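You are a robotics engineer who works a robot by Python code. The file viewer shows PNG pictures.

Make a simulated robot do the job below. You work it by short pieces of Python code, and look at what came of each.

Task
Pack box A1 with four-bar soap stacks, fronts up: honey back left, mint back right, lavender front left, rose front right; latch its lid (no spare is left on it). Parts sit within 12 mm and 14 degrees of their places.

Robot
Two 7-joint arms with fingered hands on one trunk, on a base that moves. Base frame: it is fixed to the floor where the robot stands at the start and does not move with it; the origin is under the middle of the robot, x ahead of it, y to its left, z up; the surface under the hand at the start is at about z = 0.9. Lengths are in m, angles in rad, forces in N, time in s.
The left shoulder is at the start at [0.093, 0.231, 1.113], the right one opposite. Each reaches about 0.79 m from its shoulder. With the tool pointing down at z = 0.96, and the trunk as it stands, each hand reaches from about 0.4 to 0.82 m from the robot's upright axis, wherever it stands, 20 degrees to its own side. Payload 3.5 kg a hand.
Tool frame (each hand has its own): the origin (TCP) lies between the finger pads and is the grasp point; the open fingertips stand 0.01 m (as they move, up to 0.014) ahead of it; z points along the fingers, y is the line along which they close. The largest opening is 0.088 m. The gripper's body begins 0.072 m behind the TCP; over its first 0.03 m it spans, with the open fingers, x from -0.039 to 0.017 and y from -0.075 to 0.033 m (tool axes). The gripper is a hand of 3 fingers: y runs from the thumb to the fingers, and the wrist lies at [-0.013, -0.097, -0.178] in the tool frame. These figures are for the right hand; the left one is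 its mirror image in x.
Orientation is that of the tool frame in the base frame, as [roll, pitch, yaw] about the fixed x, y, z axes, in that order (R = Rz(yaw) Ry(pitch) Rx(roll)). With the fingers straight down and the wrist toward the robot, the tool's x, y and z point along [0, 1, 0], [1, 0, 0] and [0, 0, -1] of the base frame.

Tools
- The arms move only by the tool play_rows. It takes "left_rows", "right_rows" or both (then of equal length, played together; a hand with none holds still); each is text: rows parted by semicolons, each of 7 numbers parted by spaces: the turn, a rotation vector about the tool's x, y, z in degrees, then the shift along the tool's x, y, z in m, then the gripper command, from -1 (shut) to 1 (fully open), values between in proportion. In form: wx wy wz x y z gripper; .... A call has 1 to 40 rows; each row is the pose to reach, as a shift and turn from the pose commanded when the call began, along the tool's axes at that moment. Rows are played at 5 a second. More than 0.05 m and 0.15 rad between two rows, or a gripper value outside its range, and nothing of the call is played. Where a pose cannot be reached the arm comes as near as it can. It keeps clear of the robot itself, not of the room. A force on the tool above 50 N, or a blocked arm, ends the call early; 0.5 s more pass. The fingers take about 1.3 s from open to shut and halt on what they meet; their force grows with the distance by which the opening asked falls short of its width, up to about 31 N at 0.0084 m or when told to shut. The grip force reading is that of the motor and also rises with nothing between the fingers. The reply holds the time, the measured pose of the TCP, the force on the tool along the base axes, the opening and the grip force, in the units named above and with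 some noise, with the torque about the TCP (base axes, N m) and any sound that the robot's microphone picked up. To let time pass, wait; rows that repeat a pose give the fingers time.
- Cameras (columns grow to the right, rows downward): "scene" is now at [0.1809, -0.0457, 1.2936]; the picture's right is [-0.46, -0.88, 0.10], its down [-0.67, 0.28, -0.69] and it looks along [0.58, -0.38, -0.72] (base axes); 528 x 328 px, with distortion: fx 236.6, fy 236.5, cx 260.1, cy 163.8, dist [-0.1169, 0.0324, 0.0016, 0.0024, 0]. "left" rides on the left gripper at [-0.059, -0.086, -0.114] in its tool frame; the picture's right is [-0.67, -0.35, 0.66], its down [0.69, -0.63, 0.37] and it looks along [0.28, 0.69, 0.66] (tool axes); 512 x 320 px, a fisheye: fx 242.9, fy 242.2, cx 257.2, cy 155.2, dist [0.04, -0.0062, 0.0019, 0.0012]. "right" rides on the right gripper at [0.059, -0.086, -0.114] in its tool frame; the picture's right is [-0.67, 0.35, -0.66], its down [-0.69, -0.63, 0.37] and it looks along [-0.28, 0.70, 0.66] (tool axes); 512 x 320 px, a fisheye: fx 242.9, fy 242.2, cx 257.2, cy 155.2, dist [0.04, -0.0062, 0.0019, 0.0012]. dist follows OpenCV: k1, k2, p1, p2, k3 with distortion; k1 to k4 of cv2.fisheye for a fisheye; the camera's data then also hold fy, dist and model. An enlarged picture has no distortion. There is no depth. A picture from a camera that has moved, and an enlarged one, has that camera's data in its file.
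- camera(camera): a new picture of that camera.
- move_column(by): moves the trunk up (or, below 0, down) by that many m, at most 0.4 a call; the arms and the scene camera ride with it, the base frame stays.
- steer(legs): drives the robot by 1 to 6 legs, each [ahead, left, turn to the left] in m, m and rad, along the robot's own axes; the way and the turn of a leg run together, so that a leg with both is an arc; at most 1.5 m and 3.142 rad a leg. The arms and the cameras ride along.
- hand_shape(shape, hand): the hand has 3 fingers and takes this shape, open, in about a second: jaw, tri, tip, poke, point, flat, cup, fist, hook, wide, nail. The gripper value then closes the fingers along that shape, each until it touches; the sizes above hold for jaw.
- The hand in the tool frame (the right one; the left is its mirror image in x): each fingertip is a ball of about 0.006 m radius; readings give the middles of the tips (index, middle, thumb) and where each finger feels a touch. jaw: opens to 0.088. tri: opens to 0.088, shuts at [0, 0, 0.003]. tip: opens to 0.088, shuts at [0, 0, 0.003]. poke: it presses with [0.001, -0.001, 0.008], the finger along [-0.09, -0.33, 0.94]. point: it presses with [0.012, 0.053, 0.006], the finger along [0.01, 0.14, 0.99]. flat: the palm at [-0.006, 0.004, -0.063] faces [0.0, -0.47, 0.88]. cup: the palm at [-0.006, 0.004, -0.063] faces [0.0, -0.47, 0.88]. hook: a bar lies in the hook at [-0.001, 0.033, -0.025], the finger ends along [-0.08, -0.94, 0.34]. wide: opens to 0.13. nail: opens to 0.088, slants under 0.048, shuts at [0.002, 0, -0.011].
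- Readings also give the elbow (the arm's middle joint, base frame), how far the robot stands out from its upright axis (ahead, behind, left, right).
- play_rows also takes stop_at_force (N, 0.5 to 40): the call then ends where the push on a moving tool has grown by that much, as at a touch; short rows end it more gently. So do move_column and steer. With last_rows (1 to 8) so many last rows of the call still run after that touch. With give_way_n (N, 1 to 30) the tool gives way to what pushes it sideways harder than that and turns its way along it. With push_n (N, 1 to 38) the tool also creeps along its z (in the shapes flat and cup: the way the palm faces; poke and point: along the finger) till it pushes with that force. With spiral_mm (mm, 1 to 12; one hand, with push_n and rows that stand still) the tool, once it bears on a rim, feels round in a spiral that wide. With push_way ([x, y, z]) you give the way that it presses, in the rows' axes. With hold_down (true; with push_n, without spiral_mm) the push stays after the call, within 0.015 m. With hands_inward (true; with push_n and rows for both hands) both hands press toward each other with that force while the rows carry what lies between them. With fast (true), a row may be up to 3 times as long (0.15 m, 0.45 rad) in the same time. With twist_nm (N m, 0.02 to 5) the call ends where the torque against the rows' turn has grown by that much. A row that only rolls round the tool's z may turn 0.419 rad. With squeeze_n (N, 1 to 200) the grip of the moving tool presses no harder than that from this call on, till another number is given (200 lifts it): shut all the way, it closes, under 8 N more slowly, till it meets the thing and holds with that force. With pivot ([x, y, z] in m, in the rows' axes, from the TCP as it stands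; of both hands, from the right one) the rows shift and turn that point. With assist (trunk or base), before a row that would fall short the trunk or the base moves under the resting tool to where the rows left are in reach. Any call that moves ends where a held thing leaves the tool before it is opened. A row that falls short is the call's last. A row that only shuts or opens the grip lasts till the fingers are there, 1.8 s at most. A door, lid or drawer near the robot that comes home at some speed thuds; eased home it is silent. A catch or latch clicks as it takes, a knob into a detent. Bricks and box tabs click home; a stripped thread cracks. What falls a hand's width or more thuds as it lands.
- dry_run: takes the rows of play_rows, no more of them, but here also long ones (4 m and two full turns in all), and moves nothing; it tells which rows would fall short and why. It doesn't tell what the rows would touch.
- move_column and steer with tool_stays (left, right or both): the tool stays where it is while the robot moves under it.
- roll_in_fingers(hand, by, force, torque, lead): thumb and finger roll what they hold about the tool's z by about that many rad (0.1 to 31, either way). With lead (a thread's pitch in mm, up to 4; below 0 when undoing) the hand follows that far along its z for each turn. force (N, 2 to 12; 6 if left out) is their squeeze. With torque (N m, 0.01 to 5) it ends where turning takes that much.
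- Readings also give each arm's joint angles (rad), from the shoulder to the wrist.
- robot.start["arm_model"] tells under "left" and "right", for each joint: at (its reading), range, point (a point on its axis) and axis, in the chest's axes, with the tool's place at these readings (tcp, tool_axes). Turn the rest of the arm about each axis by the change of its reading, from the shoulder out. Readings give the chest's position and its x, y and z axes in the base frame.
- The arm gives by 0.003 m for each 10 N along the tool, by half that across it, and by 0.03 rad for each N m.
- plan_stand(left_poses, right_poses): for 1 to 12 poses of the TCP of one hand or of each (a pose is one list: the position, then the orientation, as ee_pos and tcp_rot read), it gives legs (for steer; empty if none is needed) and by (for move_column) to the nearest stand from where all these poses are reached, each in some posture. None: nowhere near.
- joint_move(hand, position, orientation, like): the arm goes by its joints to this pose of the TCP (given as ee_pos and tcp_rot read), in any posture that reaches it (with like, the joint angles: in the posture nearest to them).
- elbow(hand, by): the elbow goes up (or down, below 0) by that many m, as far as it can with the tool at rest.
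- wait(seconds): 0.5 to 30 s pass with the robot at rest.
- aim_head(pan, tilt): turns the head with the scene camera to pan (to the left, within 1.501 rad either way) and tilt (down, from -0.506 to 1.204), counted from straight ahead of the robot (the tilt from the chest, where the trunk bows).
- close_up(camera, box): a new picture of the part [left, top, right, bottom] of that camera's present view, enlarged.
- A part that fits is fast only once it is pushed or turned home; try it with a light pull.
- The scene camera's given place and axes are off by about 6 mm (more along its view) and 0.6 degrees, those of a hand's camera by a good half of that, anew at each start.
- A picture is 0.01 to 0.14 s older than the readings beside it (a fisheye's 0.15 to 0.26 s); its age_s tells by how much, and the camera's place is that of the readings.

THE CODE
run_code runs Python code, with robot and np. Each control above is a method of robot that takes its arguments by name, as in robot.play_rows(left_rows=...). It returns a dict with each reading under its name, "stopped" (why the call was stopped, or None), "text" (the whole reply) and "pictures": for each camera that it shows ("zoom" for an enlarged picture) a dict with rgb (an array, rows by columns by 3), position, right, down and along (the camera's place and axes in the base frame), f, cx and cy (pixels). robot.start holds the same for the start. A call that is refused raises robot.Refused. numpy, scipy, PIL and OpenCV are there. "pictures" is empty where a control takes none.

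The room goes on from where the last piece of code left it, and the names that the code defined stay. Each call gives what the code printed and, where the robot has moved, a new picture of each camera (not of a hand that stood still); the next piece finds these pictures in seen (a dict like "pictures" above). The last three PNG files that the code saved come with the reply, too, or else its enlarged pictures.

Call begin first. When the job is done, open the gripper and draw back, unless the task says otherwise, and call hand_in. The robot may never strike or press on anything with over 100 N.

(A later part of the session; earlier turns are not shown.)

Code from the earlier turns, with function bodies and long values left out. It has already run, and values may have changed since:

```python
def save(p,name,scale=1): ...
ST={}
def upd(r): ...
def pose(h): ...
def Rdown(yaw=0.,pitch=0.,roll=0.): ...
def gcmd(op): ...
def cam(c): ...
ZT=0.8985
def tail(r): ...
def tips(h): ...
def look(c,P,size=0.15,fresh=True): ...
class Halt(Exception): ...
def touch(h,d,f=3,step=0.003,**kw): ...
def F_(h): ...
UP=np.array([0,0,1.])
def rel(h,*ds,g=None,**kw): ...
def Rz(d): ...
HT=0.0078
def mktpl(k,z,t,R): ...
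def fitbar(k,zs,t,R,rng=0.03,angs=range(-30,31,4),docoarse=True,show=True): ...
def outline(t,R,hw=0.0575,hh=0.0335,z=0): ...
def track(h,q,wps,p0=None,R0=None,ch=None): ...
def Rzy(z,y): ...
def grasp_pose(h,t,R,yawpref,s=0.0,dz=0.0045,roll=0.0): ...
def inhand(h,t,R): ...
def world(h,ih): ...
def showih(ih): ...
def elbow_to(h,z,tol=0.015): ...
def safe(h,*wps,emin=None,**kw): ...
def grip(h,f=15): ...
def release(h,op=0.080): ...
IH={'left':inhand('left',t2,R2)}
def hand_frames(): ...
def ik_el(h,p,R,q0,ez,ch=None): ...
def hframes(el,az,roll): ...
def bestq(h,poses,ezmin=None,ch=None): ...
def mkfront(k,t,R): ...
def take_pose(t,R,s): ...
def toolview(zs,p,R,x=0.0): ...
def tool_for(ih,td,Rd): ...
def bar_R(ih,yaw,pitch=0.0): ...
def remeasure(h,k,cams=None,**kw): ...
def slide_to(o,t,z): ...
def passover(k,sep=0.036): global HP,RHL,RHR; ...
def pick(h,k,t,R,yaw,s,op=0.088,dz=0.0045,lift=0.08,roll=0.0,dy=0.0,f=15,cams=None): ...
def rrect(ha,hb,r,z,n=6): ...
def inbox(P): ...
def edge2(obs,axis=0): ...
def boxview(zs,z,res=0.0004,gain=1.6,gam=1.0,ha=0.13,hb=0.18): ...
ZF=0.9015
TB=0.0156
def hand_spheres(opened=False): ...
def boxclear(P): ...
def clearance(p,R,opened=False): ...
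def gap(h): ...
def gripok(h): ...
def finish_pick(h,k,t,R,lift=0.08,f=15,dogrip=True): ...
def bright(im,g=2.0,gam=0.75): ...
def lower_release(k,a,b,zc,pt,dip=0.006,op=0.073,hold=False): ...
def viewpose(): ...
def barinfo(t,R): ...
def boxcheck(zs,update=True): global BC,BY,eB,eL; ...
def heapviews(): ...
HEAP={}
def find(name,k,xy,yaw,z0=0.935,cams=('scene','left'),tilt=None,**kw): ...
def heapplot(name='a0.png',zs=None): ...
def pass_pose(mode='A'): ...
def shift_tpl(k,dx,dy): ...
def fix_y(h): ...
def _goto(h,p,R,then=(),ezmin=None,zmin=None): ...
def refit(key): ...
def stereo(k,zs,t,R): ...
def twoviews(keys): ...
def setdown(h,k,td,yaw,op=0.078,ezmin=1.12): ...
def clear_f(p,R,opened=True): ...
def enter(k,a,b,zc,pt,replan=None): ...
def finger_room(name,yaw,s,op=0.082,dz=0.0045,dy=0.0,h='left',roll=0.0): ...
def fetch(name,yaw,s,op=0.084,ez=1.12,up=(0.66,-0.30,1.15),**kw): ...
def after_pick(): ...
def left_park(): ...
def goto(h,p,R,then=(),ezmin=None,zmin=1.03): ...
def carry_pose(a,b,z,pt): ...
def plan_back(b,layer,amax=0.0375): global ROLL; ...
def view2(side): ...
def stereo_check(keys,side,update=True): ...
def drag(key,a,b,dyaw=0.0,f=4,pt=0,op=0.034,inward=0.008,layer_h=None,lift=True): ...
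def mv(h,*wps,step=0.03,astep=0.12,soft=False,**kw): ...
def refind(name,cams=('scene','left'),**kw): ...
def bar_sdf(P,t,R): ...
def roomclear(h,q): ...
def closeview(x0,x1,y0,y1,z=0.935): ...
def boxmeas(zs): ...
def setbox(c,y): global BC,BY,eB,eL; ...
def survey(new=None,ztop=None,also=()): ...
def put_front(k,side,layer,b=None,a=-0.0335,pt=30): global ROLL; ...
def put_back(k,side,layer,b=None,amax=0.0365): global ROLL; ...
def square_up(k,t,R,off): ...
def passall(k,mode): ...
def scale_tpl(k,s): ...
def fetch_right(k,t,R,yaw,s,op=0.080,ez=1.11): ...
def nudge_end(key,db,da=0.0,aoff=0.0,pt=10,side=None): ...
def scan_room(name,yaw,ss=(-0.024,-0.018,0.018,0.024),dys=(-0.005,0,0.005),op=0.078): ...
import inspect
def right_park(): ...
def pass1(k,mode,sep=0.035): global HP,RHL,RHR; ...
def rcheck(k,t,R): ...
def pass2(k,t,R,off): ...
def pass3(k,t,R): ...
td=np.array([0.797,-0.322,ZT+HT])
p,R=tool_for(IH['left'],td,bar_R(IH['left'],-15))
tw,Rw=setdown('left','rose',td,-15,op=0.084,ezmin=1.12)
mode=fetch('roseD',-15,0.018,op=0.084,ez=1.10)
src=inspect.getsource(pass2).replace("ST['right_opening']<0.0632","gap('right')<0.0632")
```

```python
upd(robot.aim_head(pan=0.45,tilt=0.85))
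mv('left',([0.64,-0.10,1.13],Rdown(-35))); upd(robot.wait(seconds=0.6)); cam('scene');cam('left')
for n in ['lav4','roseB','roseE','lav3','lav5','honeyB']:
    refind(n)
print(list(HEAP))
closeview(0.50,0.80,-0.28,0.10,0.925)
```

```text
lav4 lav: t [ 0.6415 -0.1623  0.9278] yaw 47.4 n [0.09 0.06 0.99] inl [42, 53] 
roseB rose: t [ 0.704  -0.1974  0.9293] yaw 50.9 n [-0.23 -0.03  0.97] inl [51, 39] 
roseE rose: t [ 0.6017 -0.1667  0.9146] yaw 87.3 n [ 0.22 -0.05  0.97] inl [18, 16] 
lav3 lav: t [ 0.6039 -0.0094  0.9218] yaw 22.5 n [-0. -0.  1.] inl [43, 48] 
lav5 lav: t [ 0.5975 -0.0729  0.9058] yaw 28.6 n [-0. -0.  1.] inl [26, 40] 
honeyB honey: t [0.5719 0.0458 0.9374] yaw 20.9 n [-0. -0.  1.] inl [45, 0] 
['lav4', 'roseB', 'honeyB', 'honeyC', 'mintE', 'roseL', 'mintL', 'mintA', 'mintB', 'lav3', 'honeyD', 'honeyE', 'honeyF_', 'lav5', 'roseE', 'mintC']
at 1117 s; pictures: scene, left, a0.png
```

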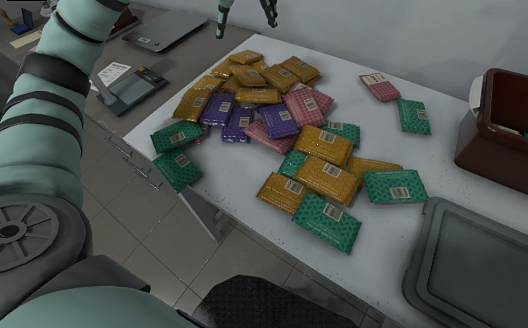

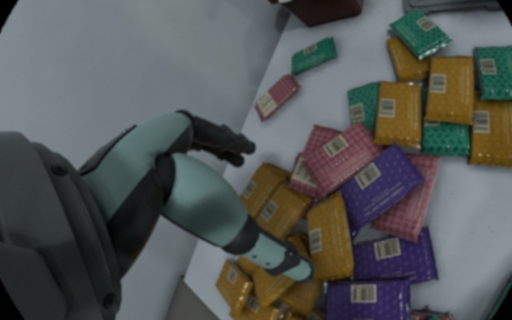

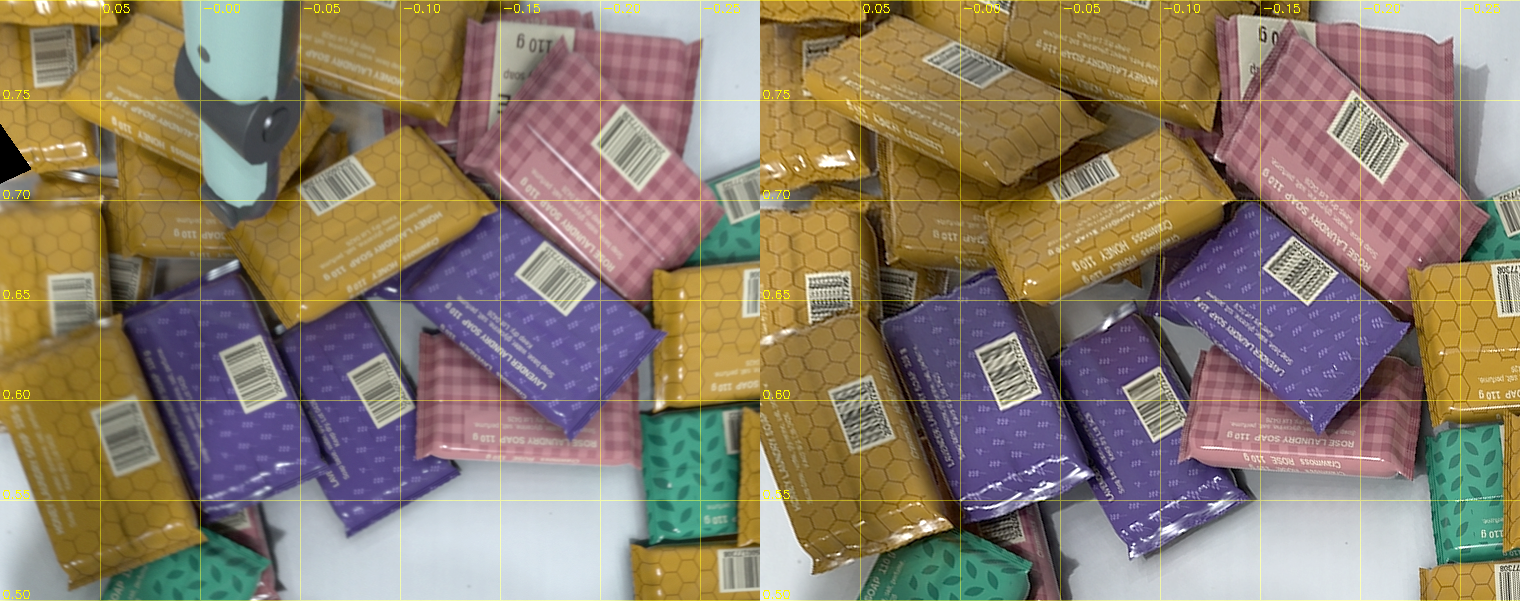

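```python
k,t,R=HEAP['lav4']; yw=np.degrees(np.arctan2(R[1,0],R[0,0]))-90; Rt=Rdown(yw,10); yd=np.array([np.cos(np.radians(yw)),np.sin(np.radians(yw)),0]); print(yw,Rt.round(2))
mv('left',(None,None,gcmd(0.07))); upd(robot.wait(seconds=0.5))
f=np.array(ST['left_fingertips']); fm=(f[0]+f[1])/2
P=t+0.0345*yd+ (HT+0.006)*UP
p=P-Rt@fm
safe('left',(p+0.06*UP,Rt)); mv('left',(p+0.012*UP,Rt),step=0.012); upd(robot.wait(seconds=0.5))
print(tips('left').round(4),P.round(4))
z=look('left',P,0.12); z=look('scene',P,0.15)
```

```text
-42.62055221714491 [[ 0.68  0.72 -0.13]
 [ 0.74 -0.67  0.12]
 [ 0.   -0.17 -0.98]]
[[ 0.6635 -0.1919  0.9524]
 [ 0.6733 -0.1811  0.9531]
 [ 0.6081 -0.1325  0.9677]] [ 0.6669 -0.1857  0.9416]
at 1127 s; pictures: scene, left, 1596_zoom.png, 1598_zoom.png
```

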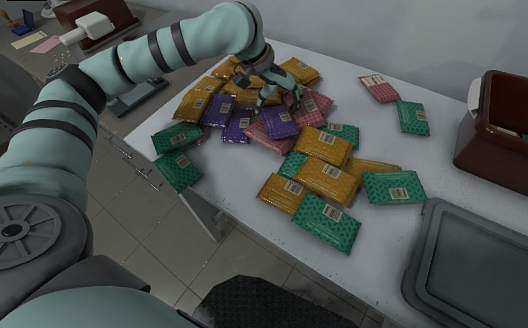

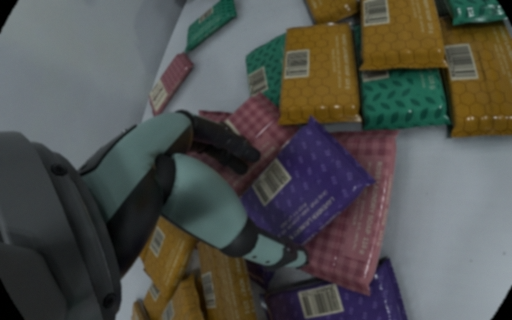

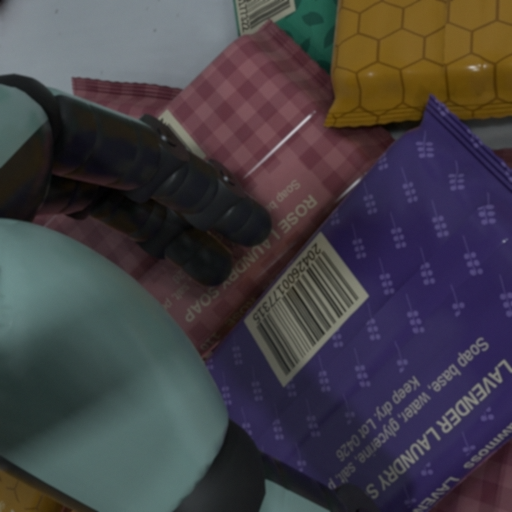

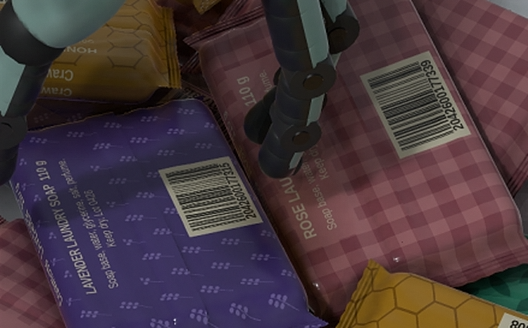

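```python
mv('left',(pose('left')[0]+0.002*yd,),step=0.003)
r=touch('left',-0.022*UP,f=3,quiet=True); print(bool(r['stopped']),tips('left').round(4),F_('left').round(1))
p,R=pose('left')
r=mv('left',(p-0.008*yd-0.001*UP,R),(p-0.019*yd-0.002*UP,R),step=0.002,stop_at_force=6,soft=True,quiet=True); print(bool(r['stopped']),tips('left').round(4),F_('left').round(1))
rel('left',0.002*yd+0.002*UP,0.003*yd+0.015*UP,0.04*UP,0.06*UP); upd(robot.wait(seconds=0.5))
cam('scene');cam('left')
k,t,R=HEAP['lav4']; HEAP['lav4']=(k,t-0.010*yd,R)
refind('lav4',docoarse=True,rng=0.018,angs=range(-12,13,4)); refind('roseB',docoarse=True,rng=0.01,angs=range(-4,5,4)); 
scan_room('lav4',-42,ss=(-0.019,0.019),dys=(-0.003,0),op=0.079)
closeview(0.54,0.76,-0.27,-0.05,0.93)
```

```text
True [[ 0.6656 -0.1935  0.9382]
 [ 0.6748 -0.1816  0.9393]
 [ 0.6103 -0.1341  0.9533]] [-0.3  0.3  1.2]
False [[ 0.6526 -0.1814  0.9375]
 [ 0.6625 -0.1713  0.938 ]
 [ 0.5973 -0.122   0.9524]] [ 0.5 -0.6  2.2]
lav4 lav: t [ 0.6293 -0.1582  0.9273] yaw 49.7 n [ 0.14 -0.1   0.99] inl [45, 50] [0.49, 0.57]
roseB rose: t [ 0.7039 -0.1982  0.9289] yaw 50.9 n [-0.23 -0.02  0.97] inl [44, 21] [0.7, 0.41]
lav4 -0.019 -0.003 {'roseB': (91.8, -1.9), 'roseE': (1.9, 9.4)}
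lav4 -0.019 0 {'roseB': (88.8, -3.5), 'roseE': (2.0, 11.1)}
lav4 0.019 -0.003 {'roseB': (90.3, -6.5)}
lav4 0.019 0 {'roseB': (87.3, -9.5)}
at 1140 s; pictures: scene, left, a0.png
```

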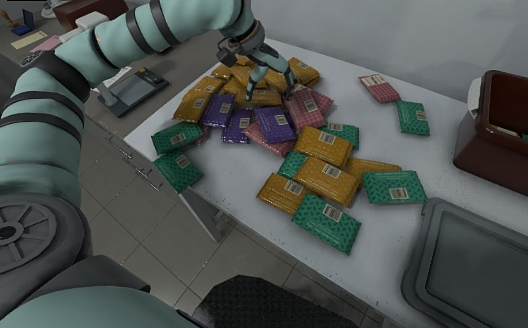

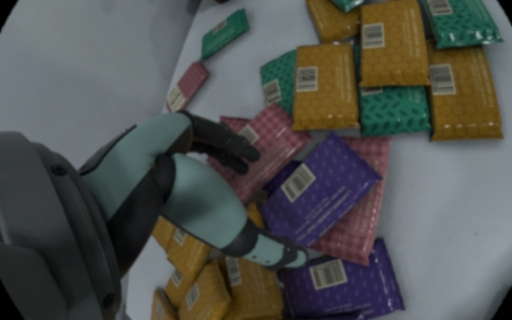

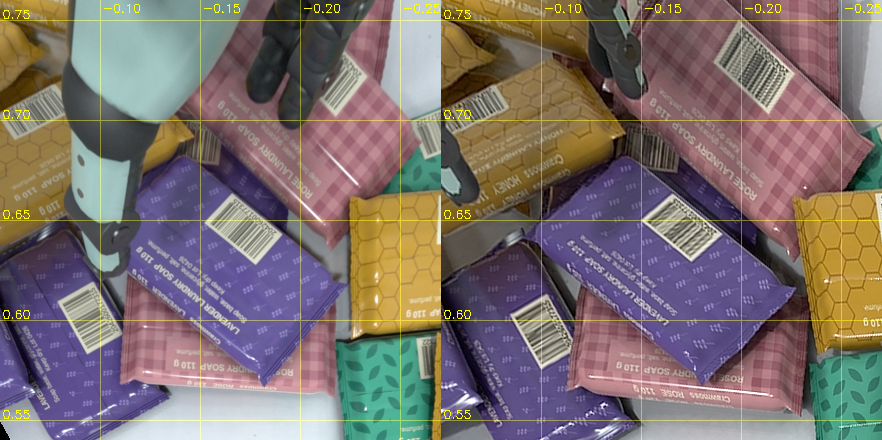

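```python
def pull(name,d,s=0.0,pitch=10,yawpref=None,dz=0.003,gapy=0.0415):
    k,t,R=HEAP[name]; yw=np.degrees(np.arctan2(R[1,0],R[0,0]))-90 if yawpref is None else yawpref
    Rt=Rdown(yw,pitch); yd=np.array([np.cos(np.radians(yw)),np.sin(np.radians(yw)),0]); v=R[:,1]*np.sign(R[:,1]@yd)
    f=np.array(ST['left_fingertips']); fm=(f[0]+f[1])/2
    P=t+gapy*v+s*Rt[:,0]+(dz+0.002)*UP; p=P-Rt@fm
    mv('left',(p+0.04*UP,Rt)); mv('left',(p+0.014*UP,Rt),step=0.012)
    r=mv('left',(p,Rt),step=0.003,stop_at_force=3,soft=True,quiet=True); print(' down',bool(r['stopped']),(pose('left')[0]-p).round(4))
    p=pose('left')[0]
    r=mv('left',(p-(d+gapy-0.0395)*yd+0.001*UP,Rt),step=0.002,stop_at_force=6,soft=True,quiet=True); print(' pulled',bool(r['stopped']),(pose('left')[0]-p).round(4),F_('left').round(1))
    rel('left',0.002*yd+0.002*UP,0.003*yd+0.015*UP,0.04*UP,0.06*UP); upd(robot.wait(seconds=0.5)); cam('scene');cam('left')
    HEAP[name]=(k,t-d*yd,R); refind(name,docoarse=True,rng=0.015,angs=range(-12,13,4))
pull('lav4',0.010)
refind('roseB'); refind('roseE',docoarse=True,rng=0.012,angs=range(-6,7,3))
scan_room('lav4',-42,ss=(-0.019,0.019),dys=(-0.004,0),op=0.079)
closeview(0.54,0.76,-0.27,-0.05,0.93)
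```

```text
down True [-0.0005  0.0002  0.003 ]
 pulled False [-0.0099  0.0068 -0.0019] [0.6 0.3 0.3]
lav4 lav: t [ 0.6219 -0.1501  0.9292] yaw 44.6 n [ 0.15 -0.1   0.98] inl [49, 43] [0.69, 0.6]
roseB rose: t [ 0.7056 -0.2005  0.929 ] yaw 52.0 n [-0.25 -0.02  0.97] inl [43, 13] 
roseE rose: t [ 0.6142 -0.1625  0.912 ] yaw 81.4 n [ 0.22 -0.05  0.97] inl [0, 0] [0.11, 0.11]
lav4 -0.019 -0.004 {'roseE': (13.2, 3.9)}
lav4 -0.019 0 {'roseE': (10.6, 4.0)}
lav4 0.019 -0.004 {}
lav4 0.019 0 {'roseB': (98.8, 2.1)}
at 1155 s; pictures: scene, left, a0.png
```

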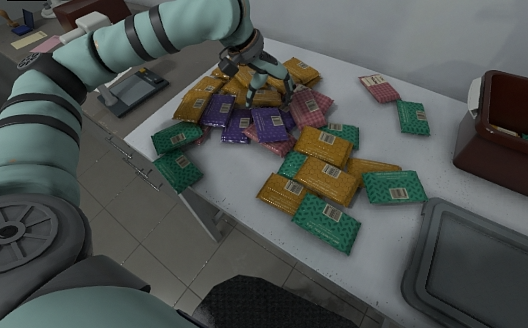

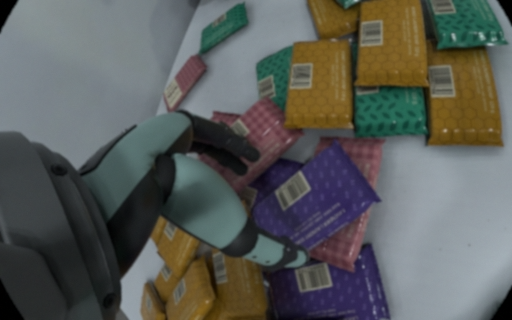

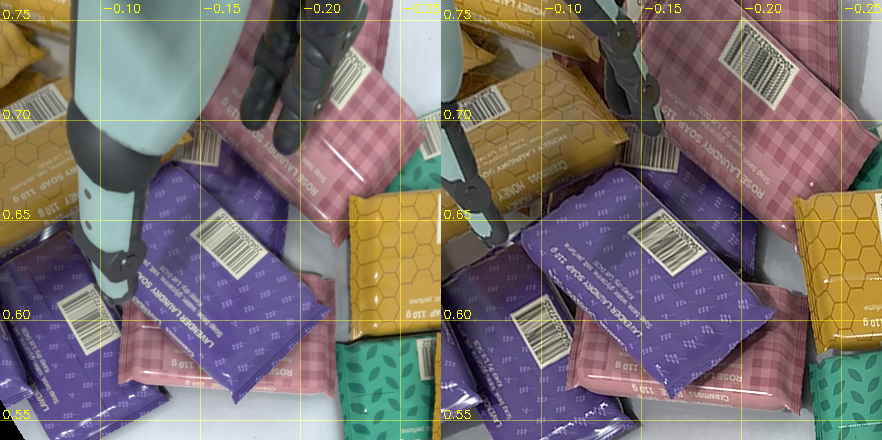

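```python
HEAP['roseE']=('rose',np.array([0.6017,-0.1667,0.9146]),HEAP['roseE'][2]@Rz(6))
def pick(h,k,t,R,yaw,s,op=0.088,dz=0.0045,lift=0.08,roll=0.0,dy=0.0,f=15,cams=None):
    pg,Rg=grasp_pose(h,t,R,yaw,s,dz,roll); n=-Rg[:,2]
    safe(h,(pg+0.055*n,Rg,gcmd(op)))
    mv(h,(pg+dy*Rg[:,1]+0.028*n,Rg),step=0.014); upd(robot.wait(seconds=0.5))
    t1,R1,inl=fitbar(k,[look(c,t,0.22 if c=='scene' else 0.16) for c in (cams or ['scene',h])],t,R,docoarse=False)
    if sum(inl)>=20 and np.linalg.norm(t1-t)<0.006: t,R=t1,R1
    else: raise Halt('bar not where expected')
    pg,Rg=grasp_pose(h,t,R,yaw,s,dz,roll); pg=pg+dy*Rg[:,1]
    r=mv(h,(pg+0.022*n,Rg),(pg,Rg),step=0.004,stop_at_force=4,soft=True,quiet=True); upd(robot.wait(seconds=0.5)); e=(pose(h)[0]-pg)@Rg
    print('  at grasp, off (tool mm)',(e*1000).round(1),F_(h).round(1),'stopped' if r['stopped'] else '',tail(r) if 'leant' in r['text'] else '')
    if -0.0035<e[2]<-0.0012 and not r['stopped']:
        r=mv(h,(pg-0.0005*n,Rg),step=0.002,stop_at_force=3,soft=True,quiet=True); e=(pose(h)[0]-pg)@Rg; print('   again',(e*1000).round(1),bool(r['stopped']))
    if abs(e[2])>0.0035: raise Halt('blocked on the way down')
    finish_pick(h,k,t,R,lift,f)
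def finish_pick(h,k,t,R,lift=0.08,f=15,dogrip=True):
    if dogrip: grip(h,f)
    ft=np.array(ST[h+'_fingertips']); IH[h]=inhand(h,t,R); IH[h][0][1]=((ft[0,1]+ft[1,1])/2+ft[2,1])/2+0.0005
    if not gripok(h): raise Halt('odd grip')
    r=rel(h,*[d*UP for d in np.r_[0.003,0.008,np.arange(0.015,lift+0.001,0.015)]])
    if r['stopped']: raise Halt('lift')
    upd(robot.wait(seconds=0.5)); remeasure(h,k,[h,'scene'])
    if not gripok(h): raise Halt('lost grip')
print(finger_room('lav4',-45,-0.019,op=0.08,dy=-0.001))
mode=fetch('lav4',-45,-0.019,op=0.08,dy=-0.001); print(mode)
```

```text
('thumb/fingers mm', {'roseE': (np.float64(2.7), np.float64(4.3))}, 'tip z', array([0.94 , 0.924, 0.923]))
lav: t [ 0.6217 -0.1497  0.9288] yaw 44.6 n [ 0.15 -0.1   0.98] inl [46, 25] 
  at grasp, off (tool mm) [0.3 0.3 0.6] [-0.7  0.3 -0.9]  
  grip 0.0632 15.4 [[-0.0048, 0.0366, 0.0029], [0.0085, 0.0377, 0.0029], [0.0005, -0.0376, 0.0027]] [ 0.5 -0.4 -0.8]
   inliers [14, 39]   in hand: t(mm) [18.3  0.8  5.7] u [0.993 0.033 0.111] v [ 0.034 -0.999 -0.007] n [ 0.111  0.01  -0.994]
A
at 1171 s; pictures: scene, left, 1650_zoom.png, 1657_zoom.png, 1659_zoom.png
```

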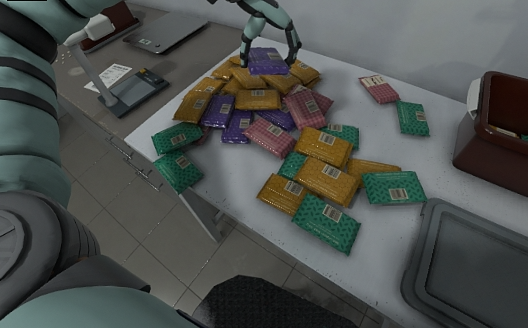

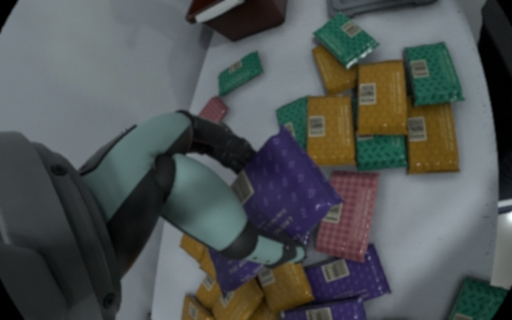

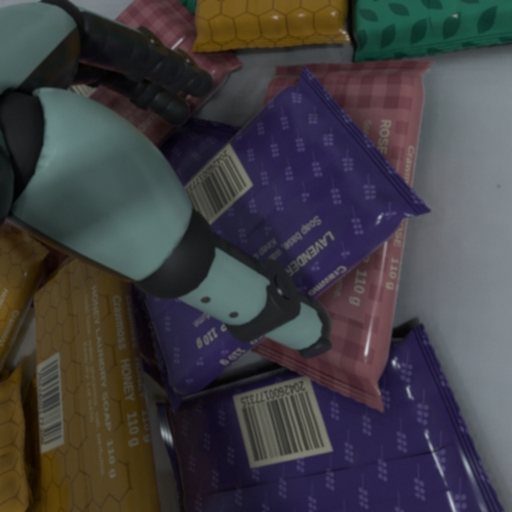

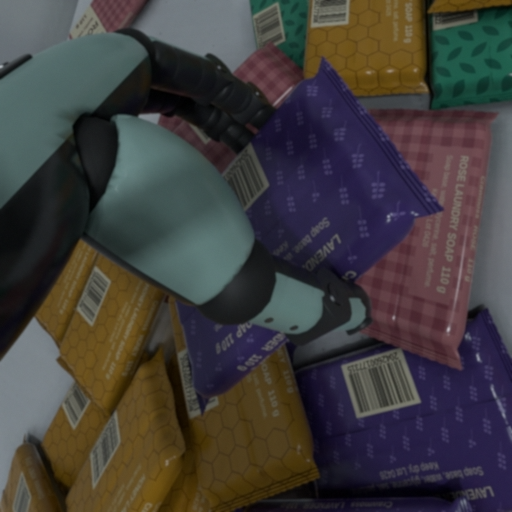

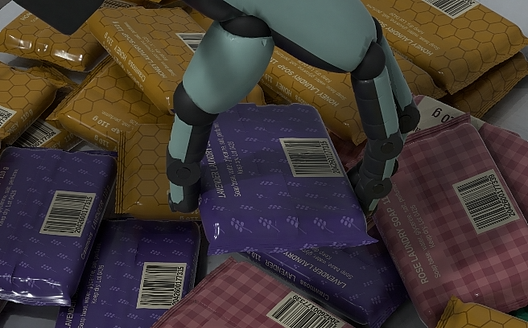

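```python
exec(src.replace("gap('right')<0.0632","gap('right')<0.0618"))
passall('lav',mode)
```

```text
front/back inliers [46] [20] differ mm [ 0.3 -2.8  2.3] [-0.2  0.2 -0.5]
   in hand: t(mm) [19.4 -0.1  4.3] u [0.995 0.021 0.099] v [ 0.022 -1.    -0.003] n [ 0.098  0.005 -0.995]
  right view: inl [32] mid-plane z at tips 4.2 mm (want 3), t [14.   1.1  4.2] gap 0.0874 [ 0.6  0.2 -0.5]
   pose err [ 0.6 -0.6  0.8]
  right view: inl [32] mid-plane z at tips 5.7 mm (want 3), t [15.   2.5  5.7] gap 0.0874 [ 0.4 -0.2 -0.6]
  grip 0.0621 14.9 [[0.0047, 0.0381, 0.003], [-0.0093, 0.04, 0.003], [-0.0001, -0.0356, 0.0036]] [0.2 0.2 0.2]
  right view: inl [33] mid-plane z at tips 4.8 mm (want 3), t [15.5  1.8  5.1] gap 0.0626 [-0.6 -0.6 -0.9]
   inliers [29]   in hand: t(mm) [15.3  1.9  4.9] u [-1.    -0.01  -0.011] v [-0.01   1.     0.016] n [ 0.011  0.016 -1.   ]
at 1194 s; pictures: scene, right, left, 1678_zoom.png, 1682_zoom.png, 1686_zoom.png
```

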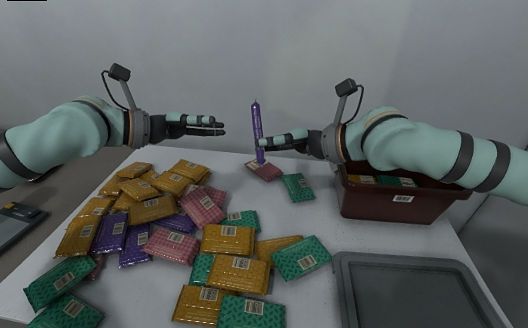

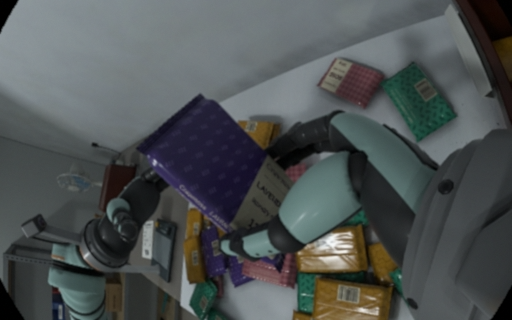

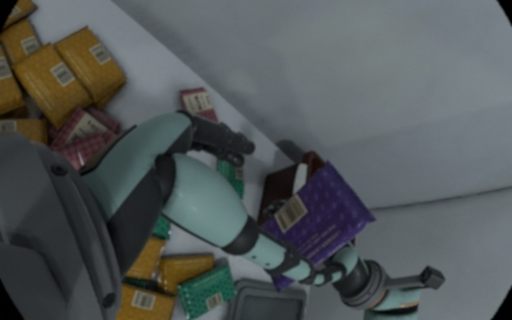

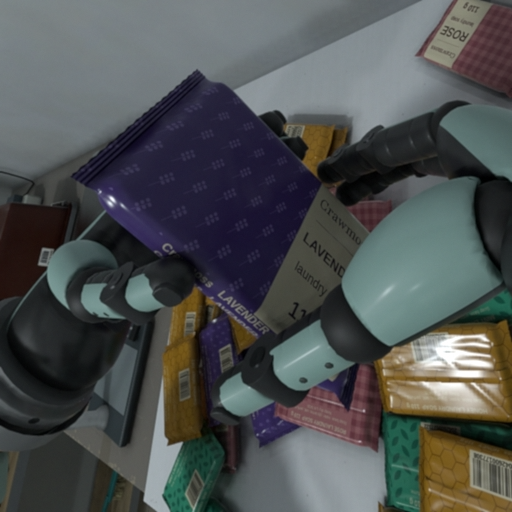

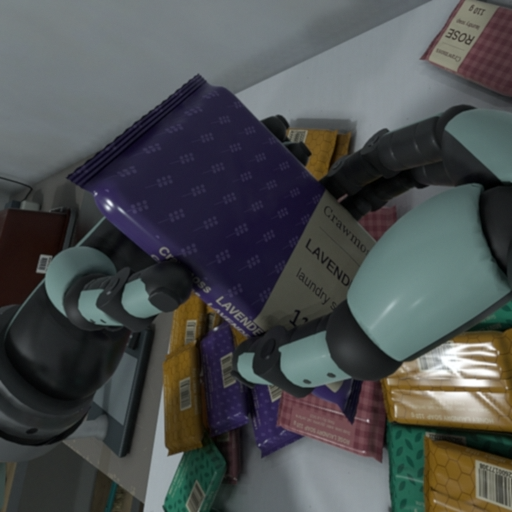

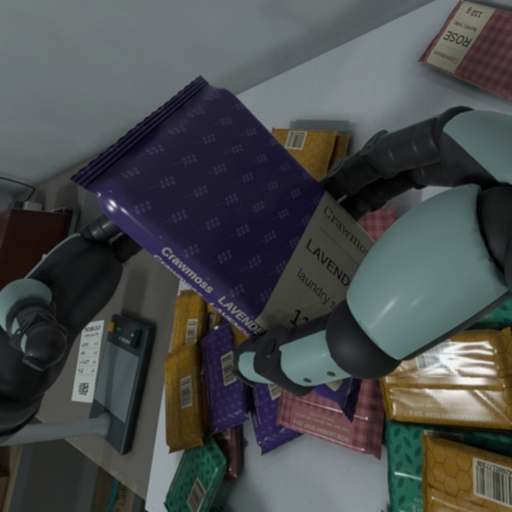

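```python
left_park(); upd(robot.aim_head(pan=-0.3,tilt=0.6))
put_front('lavF','L',3,b=0.0595)
right_park()
```

```text
inliers [37, 29]   in hand: t(mm) [15.   0.2  2.9] u [-0.997 -0.003 -0.076] v [-0.004  1.     0.012] n [ 0.076  0.013 -0.997]
  min clear {'thumb': 12, 'fing': 45, 'palm': 53, 'cam': 68, 'wrist': 88, 'flange': 55}
  down: bar at [-0.0336  0.0601  0.0018] stopped [-0.7  0.2  1. ] {'thumb': 7, 'fing': 50, 'palm': 58, 'cam': 70, 'wrist': 90, 'flange': 56} 
   box shift mm/deg [ 1. -2.  0.]
   ('FL', 3) a -41.1 b 58.1 h 43.1 yaw -2.3 tilt 2.1 print up [46] | at nominal height a -40.9 b 59.1
at 1215 s; pictures: scene, right, left, a0.png
```

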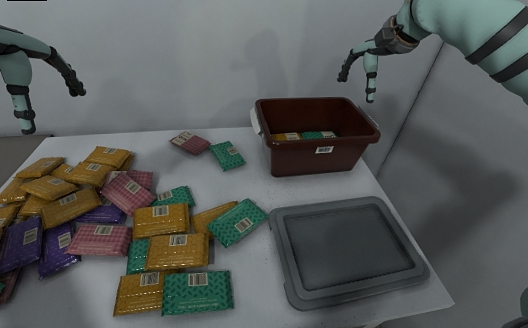

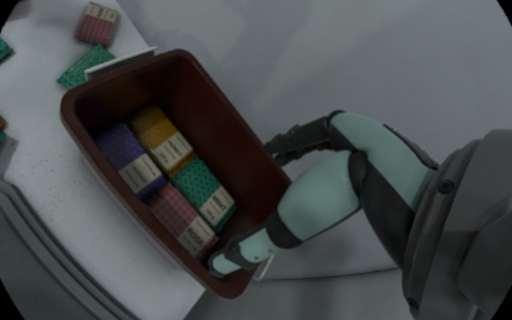

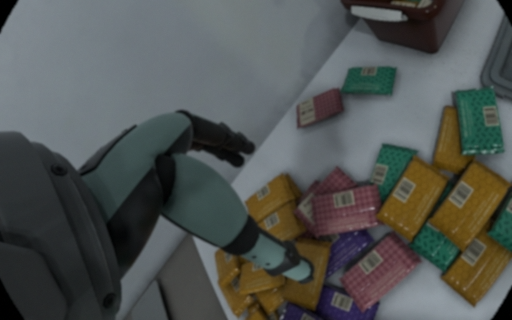

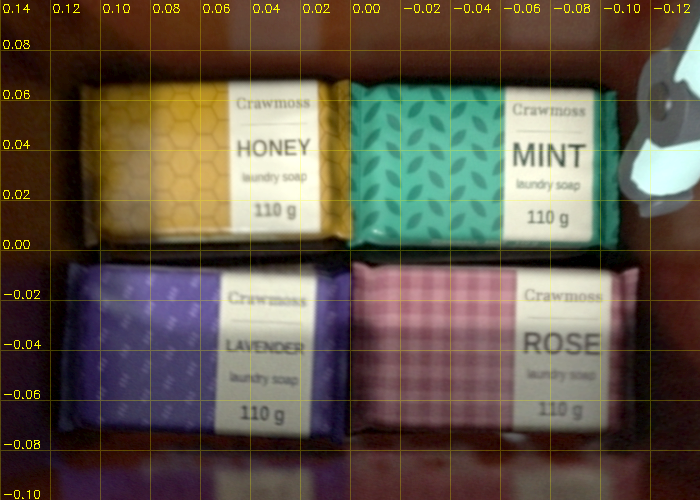

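```python
upd(robot.aim_head(pan=0.5,tilt=0.85))
mv('left',([0.62,-0.06,1.14],Rdown(-50))); upd(robot.wait(seconds=0.6)); cam('scene');cam('left')
closeview(0.40,0.78,-0.26,0.12,0.925)
z=look('scene',np.array([0.52,0.0,0.92]),0.22); save(bright(z['rgb'],1.4,0.8),'a1.png')
z=look('scene',np.array([0.68,-0.14,0.91]),0.18); save(bright(z['rgb'],1.6,0.75),'a2.png')
```

```text
at 1219 s; pictures: scene, left, a0.png, a1.png, a2.png
```

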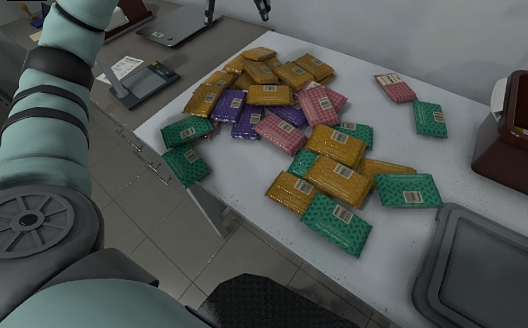

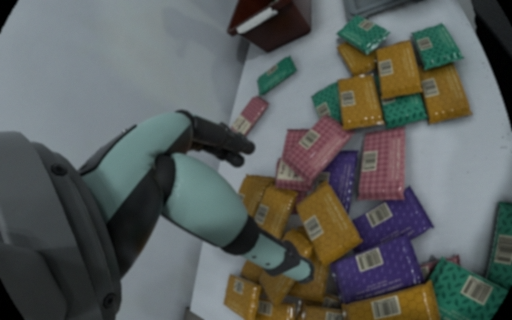

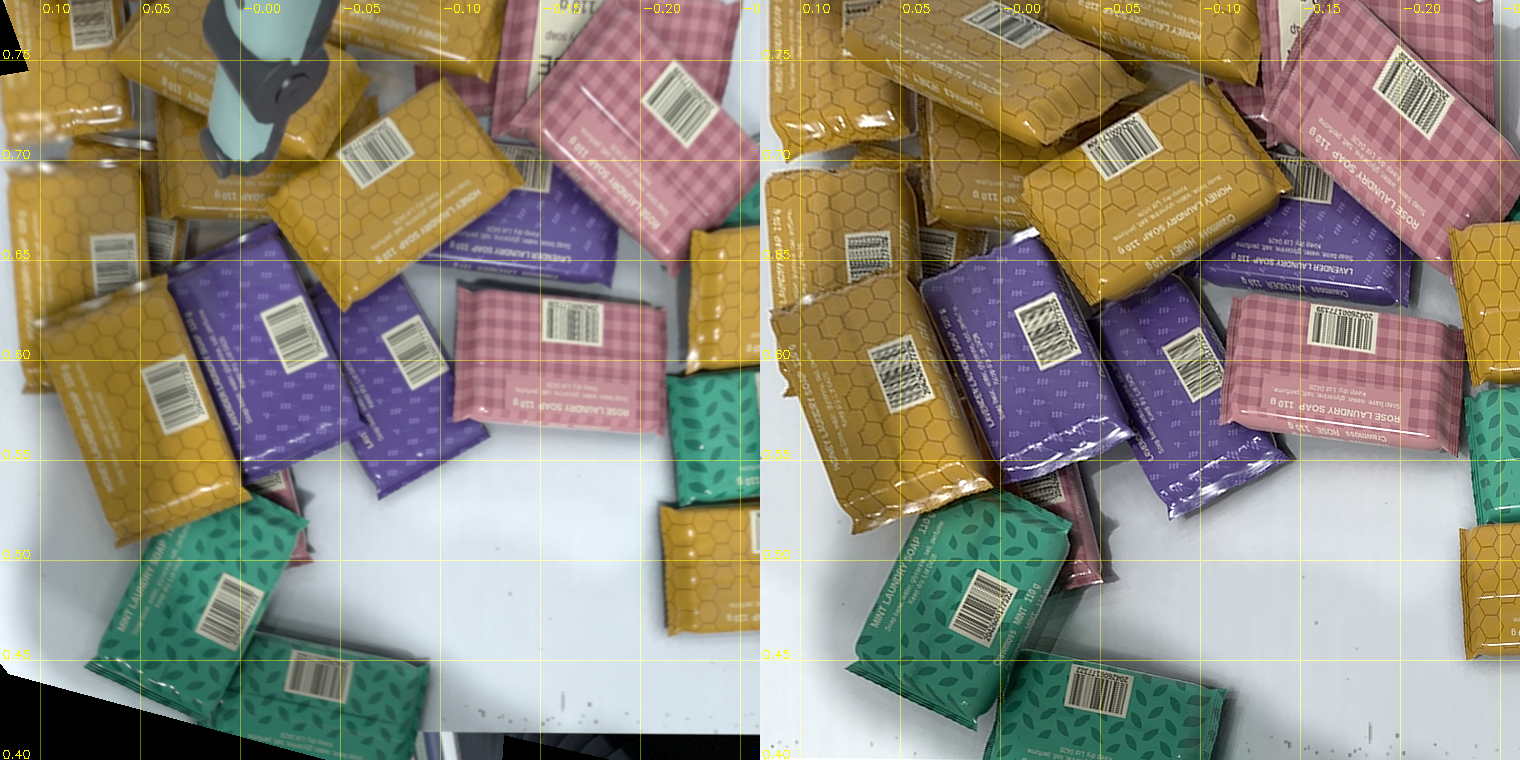

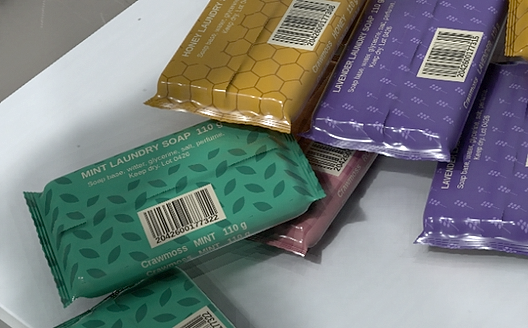

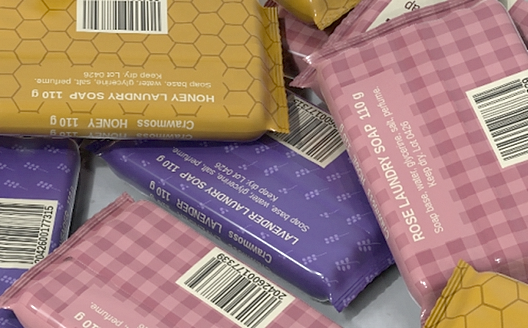

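```python
mv('left',([0.60,0.02,1.11],Rdown(-68))); upd(robot.wait(seconds=0.6)); cam('scene');cam('left')
refind('honeyB',docoarse=True,rng=0.012,angs=range(-6,7,3)); refind('lav3'); 
print(finger_room('honeyB',-70,-0.019,op=0.08))
mode=fetch('honeyB',-70,-0.019,op=0.08,dz=0.0050); print(mode)
```

```text
honeyB honey: t [0.5715 0.0454 0.9381] yaw 21.1 n [ 0. -0.  1.] inl [39, 54] [0.73, 0.71]
lav3 lav: t [ 0.6031 -0.0099  0.9219] yaw 22.9 n [ 0.   -0.01  1.  ] inl [47, 50] 
('thumb/fingers mm', {'lav3': (np.float64(70.9), np.float64(3.2))}, 'tip z', array([0.94, 0.94, 0.94]))
honey: t [0.5705 0.0447 0.9381] yaw 21.0 n [-0.  0.  1.] inl [26, 25] 
  at grasp, off (tool mm) [-1.1 -1.3  0.5] [ 0.1  1.  -0.1]  
  grip 0.065 15.4 [[-0.0053, 0.0393, 0.0044], [0.0087, 0.0406, 0.003], [-0.0001, -0.0372, 0.0029]] [-0.  -0.7 -0.7]
   inliers [17, 14]   in hand: t(mm) [20.3  2.3  5.3] u [ 0.998 -0.005  0.062] v [-0.005 -1.     0.001] n [ 0.062 -0.002 -0.998]
A
at 1232 s; pictures: scene, left, 1753_zoom.png, 1760_zoom.png, 1762_zoom.png
```

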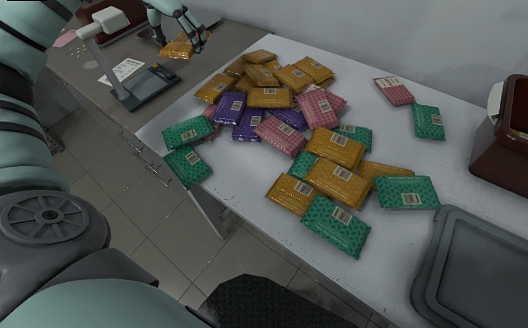

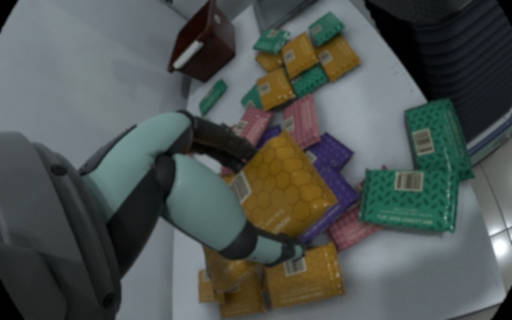

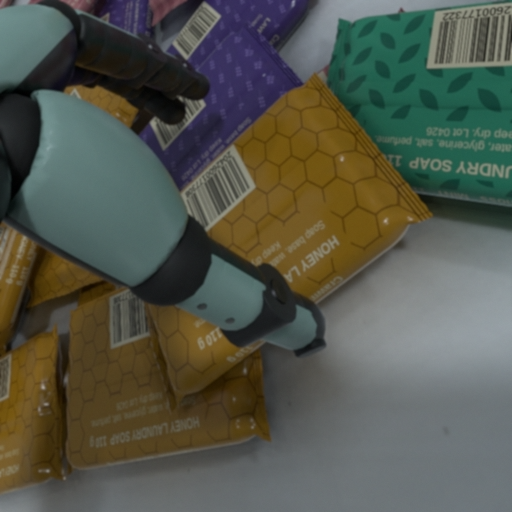

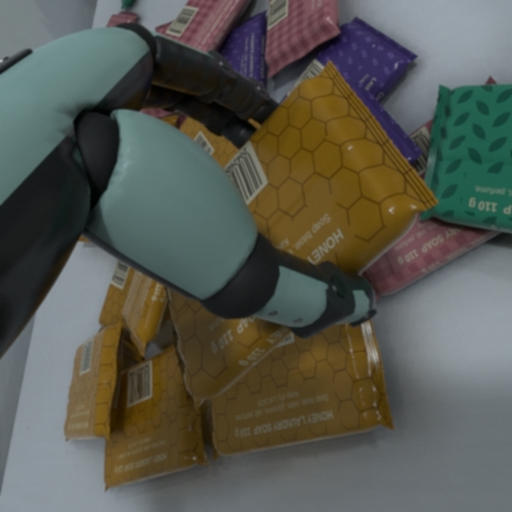

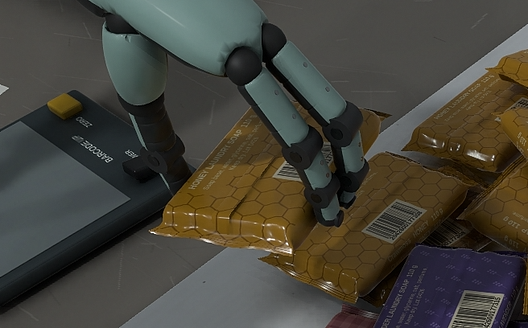

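```python
mv('left',([0.6,-0.2,1.16],Rdown(-65)))
passall('honey',mode)
```

```text
front/back inliers [53] [6] differ mm [ 1.3 -5.6  1.1] [ 0.5 -0.4 -0.1]
   in hand: t(mm) [20.8 -1.6  4.1] u [ 0.997 -0.008  0.08 ] v [-0.009 -1.     0.015] n [ 0.08  -0.015 -0.997]
  right view: inl [39] mid-plane z at tips 4.5 mm (want 3), t [15.1  4.   4.2] gap 0.0875 [-0.8  0.3 -0.7]
   pose err [-1.4 -1.1  0.7]
  right view: inl [38] mid-plane z at tips 2.2 mm (want 3), t [13.9  4.3  2. ] gap 0.0875 [-0.6 -0.2 -1.3]
  grip 0.0585 14.8 [[0.0044, 0.0421, 0.0033], [-0.0085, 0.0427, 0.003], [0.0, -0.0332, 0.0025]] [-1.1  0.8 -0.5]
  right view: inl [37] mid-plane z at tips 0.8 mm (want 3), t [14.1  3.7  0.9] gap 0.0636 [-0.5 -0.7  0.3]
   inliers [36]   in hand: t(mm) [13.5  4.   1.4] u [-1.     0.01  -0.027] v [ 0.01   1.    -0.005] n [ 0.027 -0.005 -1.   ]
at 1256 s; pictures: scene, right, left, 1782_zoom.png, 1786_zoom.png, 1790_zoom.png
```

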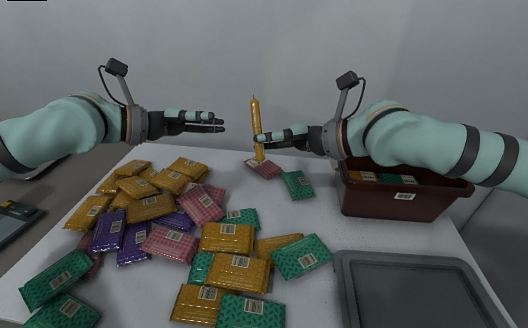

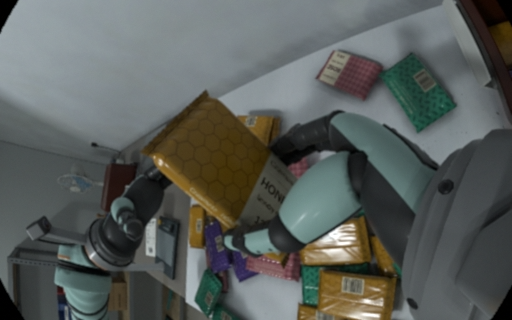

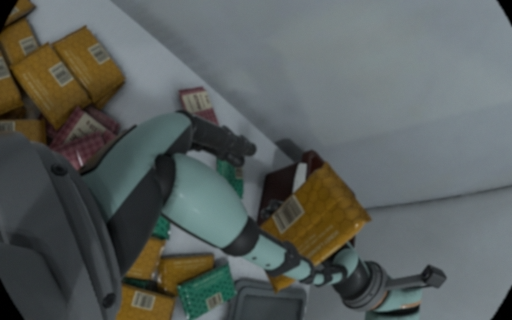

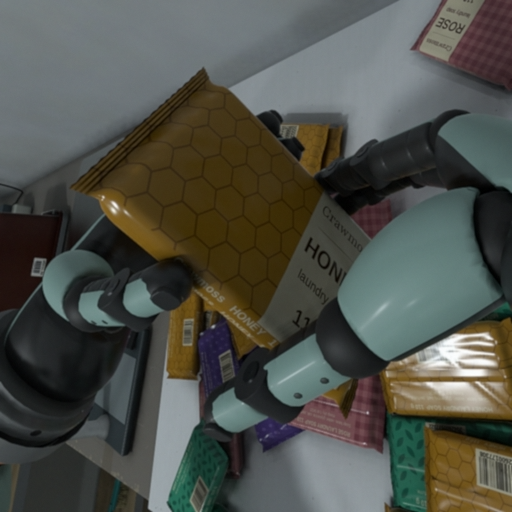

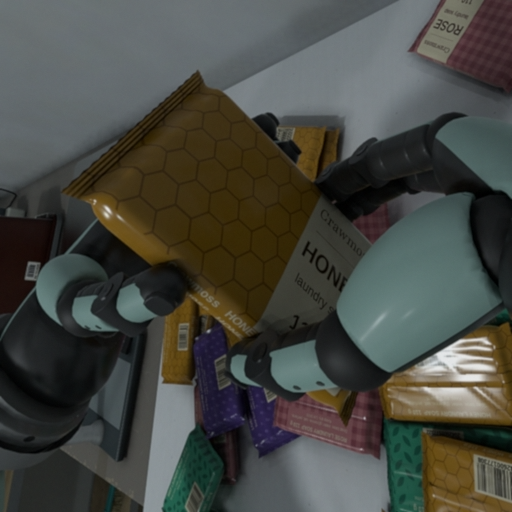

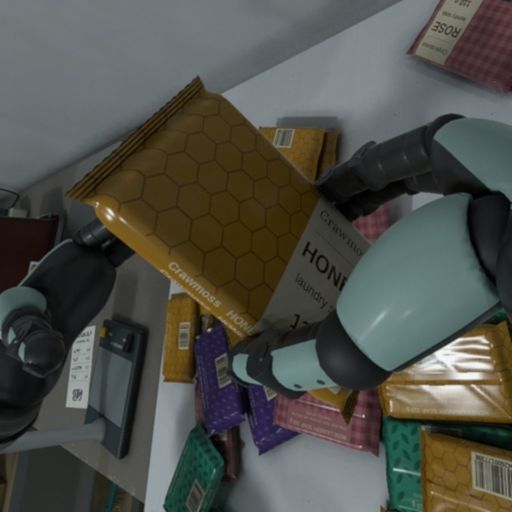

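```python
left_park(); upd(robot.aim_head(pan=-0.3,tilt=0.6))
put_back('honeyF','L',3,b=0.059)
right_park()
```

```text
(via raised pose)
   inliers [40, 1]   in hand: t(mm) [14.2  4.3  0.4] u [-0.998  0.017 -0.068] v [0.017 1.    0.009] n [ 0.068  0.008 -0.998]
  back plan [  0.0365   0.9693 -10.    ] roll 0
  min clear {'thumb': 62, 'fing': 3, 'palm': 37, 'cam': 24, 'wrist': 38, 'flange': 24}
  down: bar at [0.036  0.0594 0.0008] free [ 0.5  0.3 -0.5] {'thumb': 61, 'fing': 2, 'palm': 38, 'cam': 25, 'wrist': 39, 'flange': 24} 
   box shift mm/deg [ 1.3  3.4 -0.2]
   ('BL', 3) a 38.6 b 52.7 h 43.8 yaw -2.3 tilt 0.8 print up [47] | at nominal height a 40.4 b 53.5
   ('FL', 3) a -44.5 b 56.4 h 43.7 yaw -2.0 tilt 1.8 print up [45] | at nominal height a -44.3 b 57.5
at 1279 s; pictures: scene, right, left, a0.png
```

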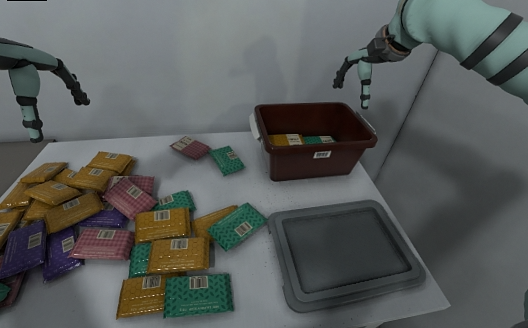

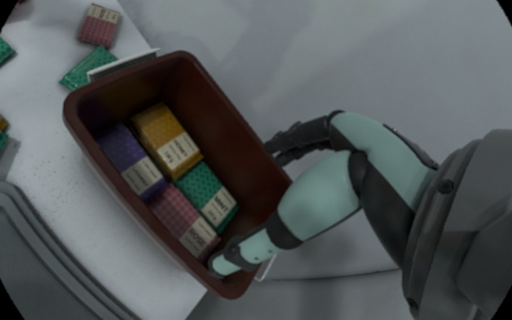

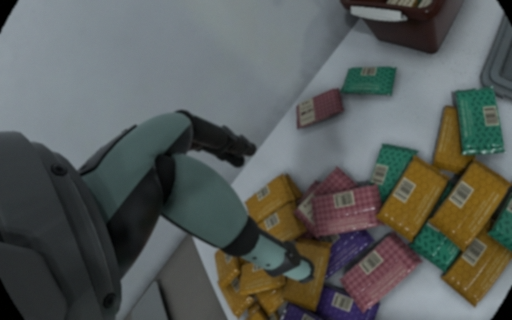

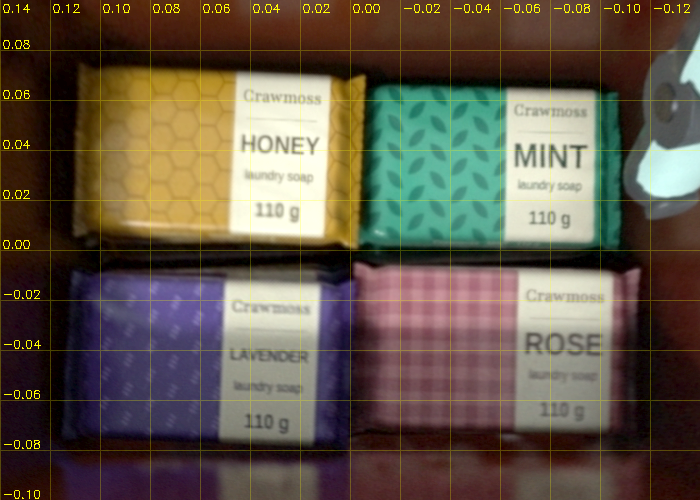

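```python
nudge_end(('BL',3),0.0045,aoff=0.002)
survey(ztop=ZF+3*TB,also=[('BL',3),('FL',3),('FR',3)]);
```

```text
  clear {'thumb': 59, 'fing': -10, 'palm': 9, 'cam': 57, 'wrist': 71, 'flange': 63}
  down [ 0.0437 -0.0157  0.9436] False
  pushed to [ 0.0439 -0.0028  0.9443] False [-0.2  0.3  0.3]
   box shift mm/deg [-2.5 -1.  -0.1]
   ('BL', 3) a 38.5 b 58.5 h 42.6 yaw -2.1 tilt 0.8 print up [47] | at nominal height a 39.9 b 59.2
   ('FL', 3) a -44.2 b 57.4 h 42.6 yaw -2.0 tilt 1.7 print up [45] | at nominal height a -44.0 b 58.3
   ('FR', 3) a -39.6 b -58.2 h 43.2 yaw -0.2 tilt 0.8 print up [44] | at nominal height a -39.5 b -59.2
at 1293 s; pictures: scene, right, a0.png
```

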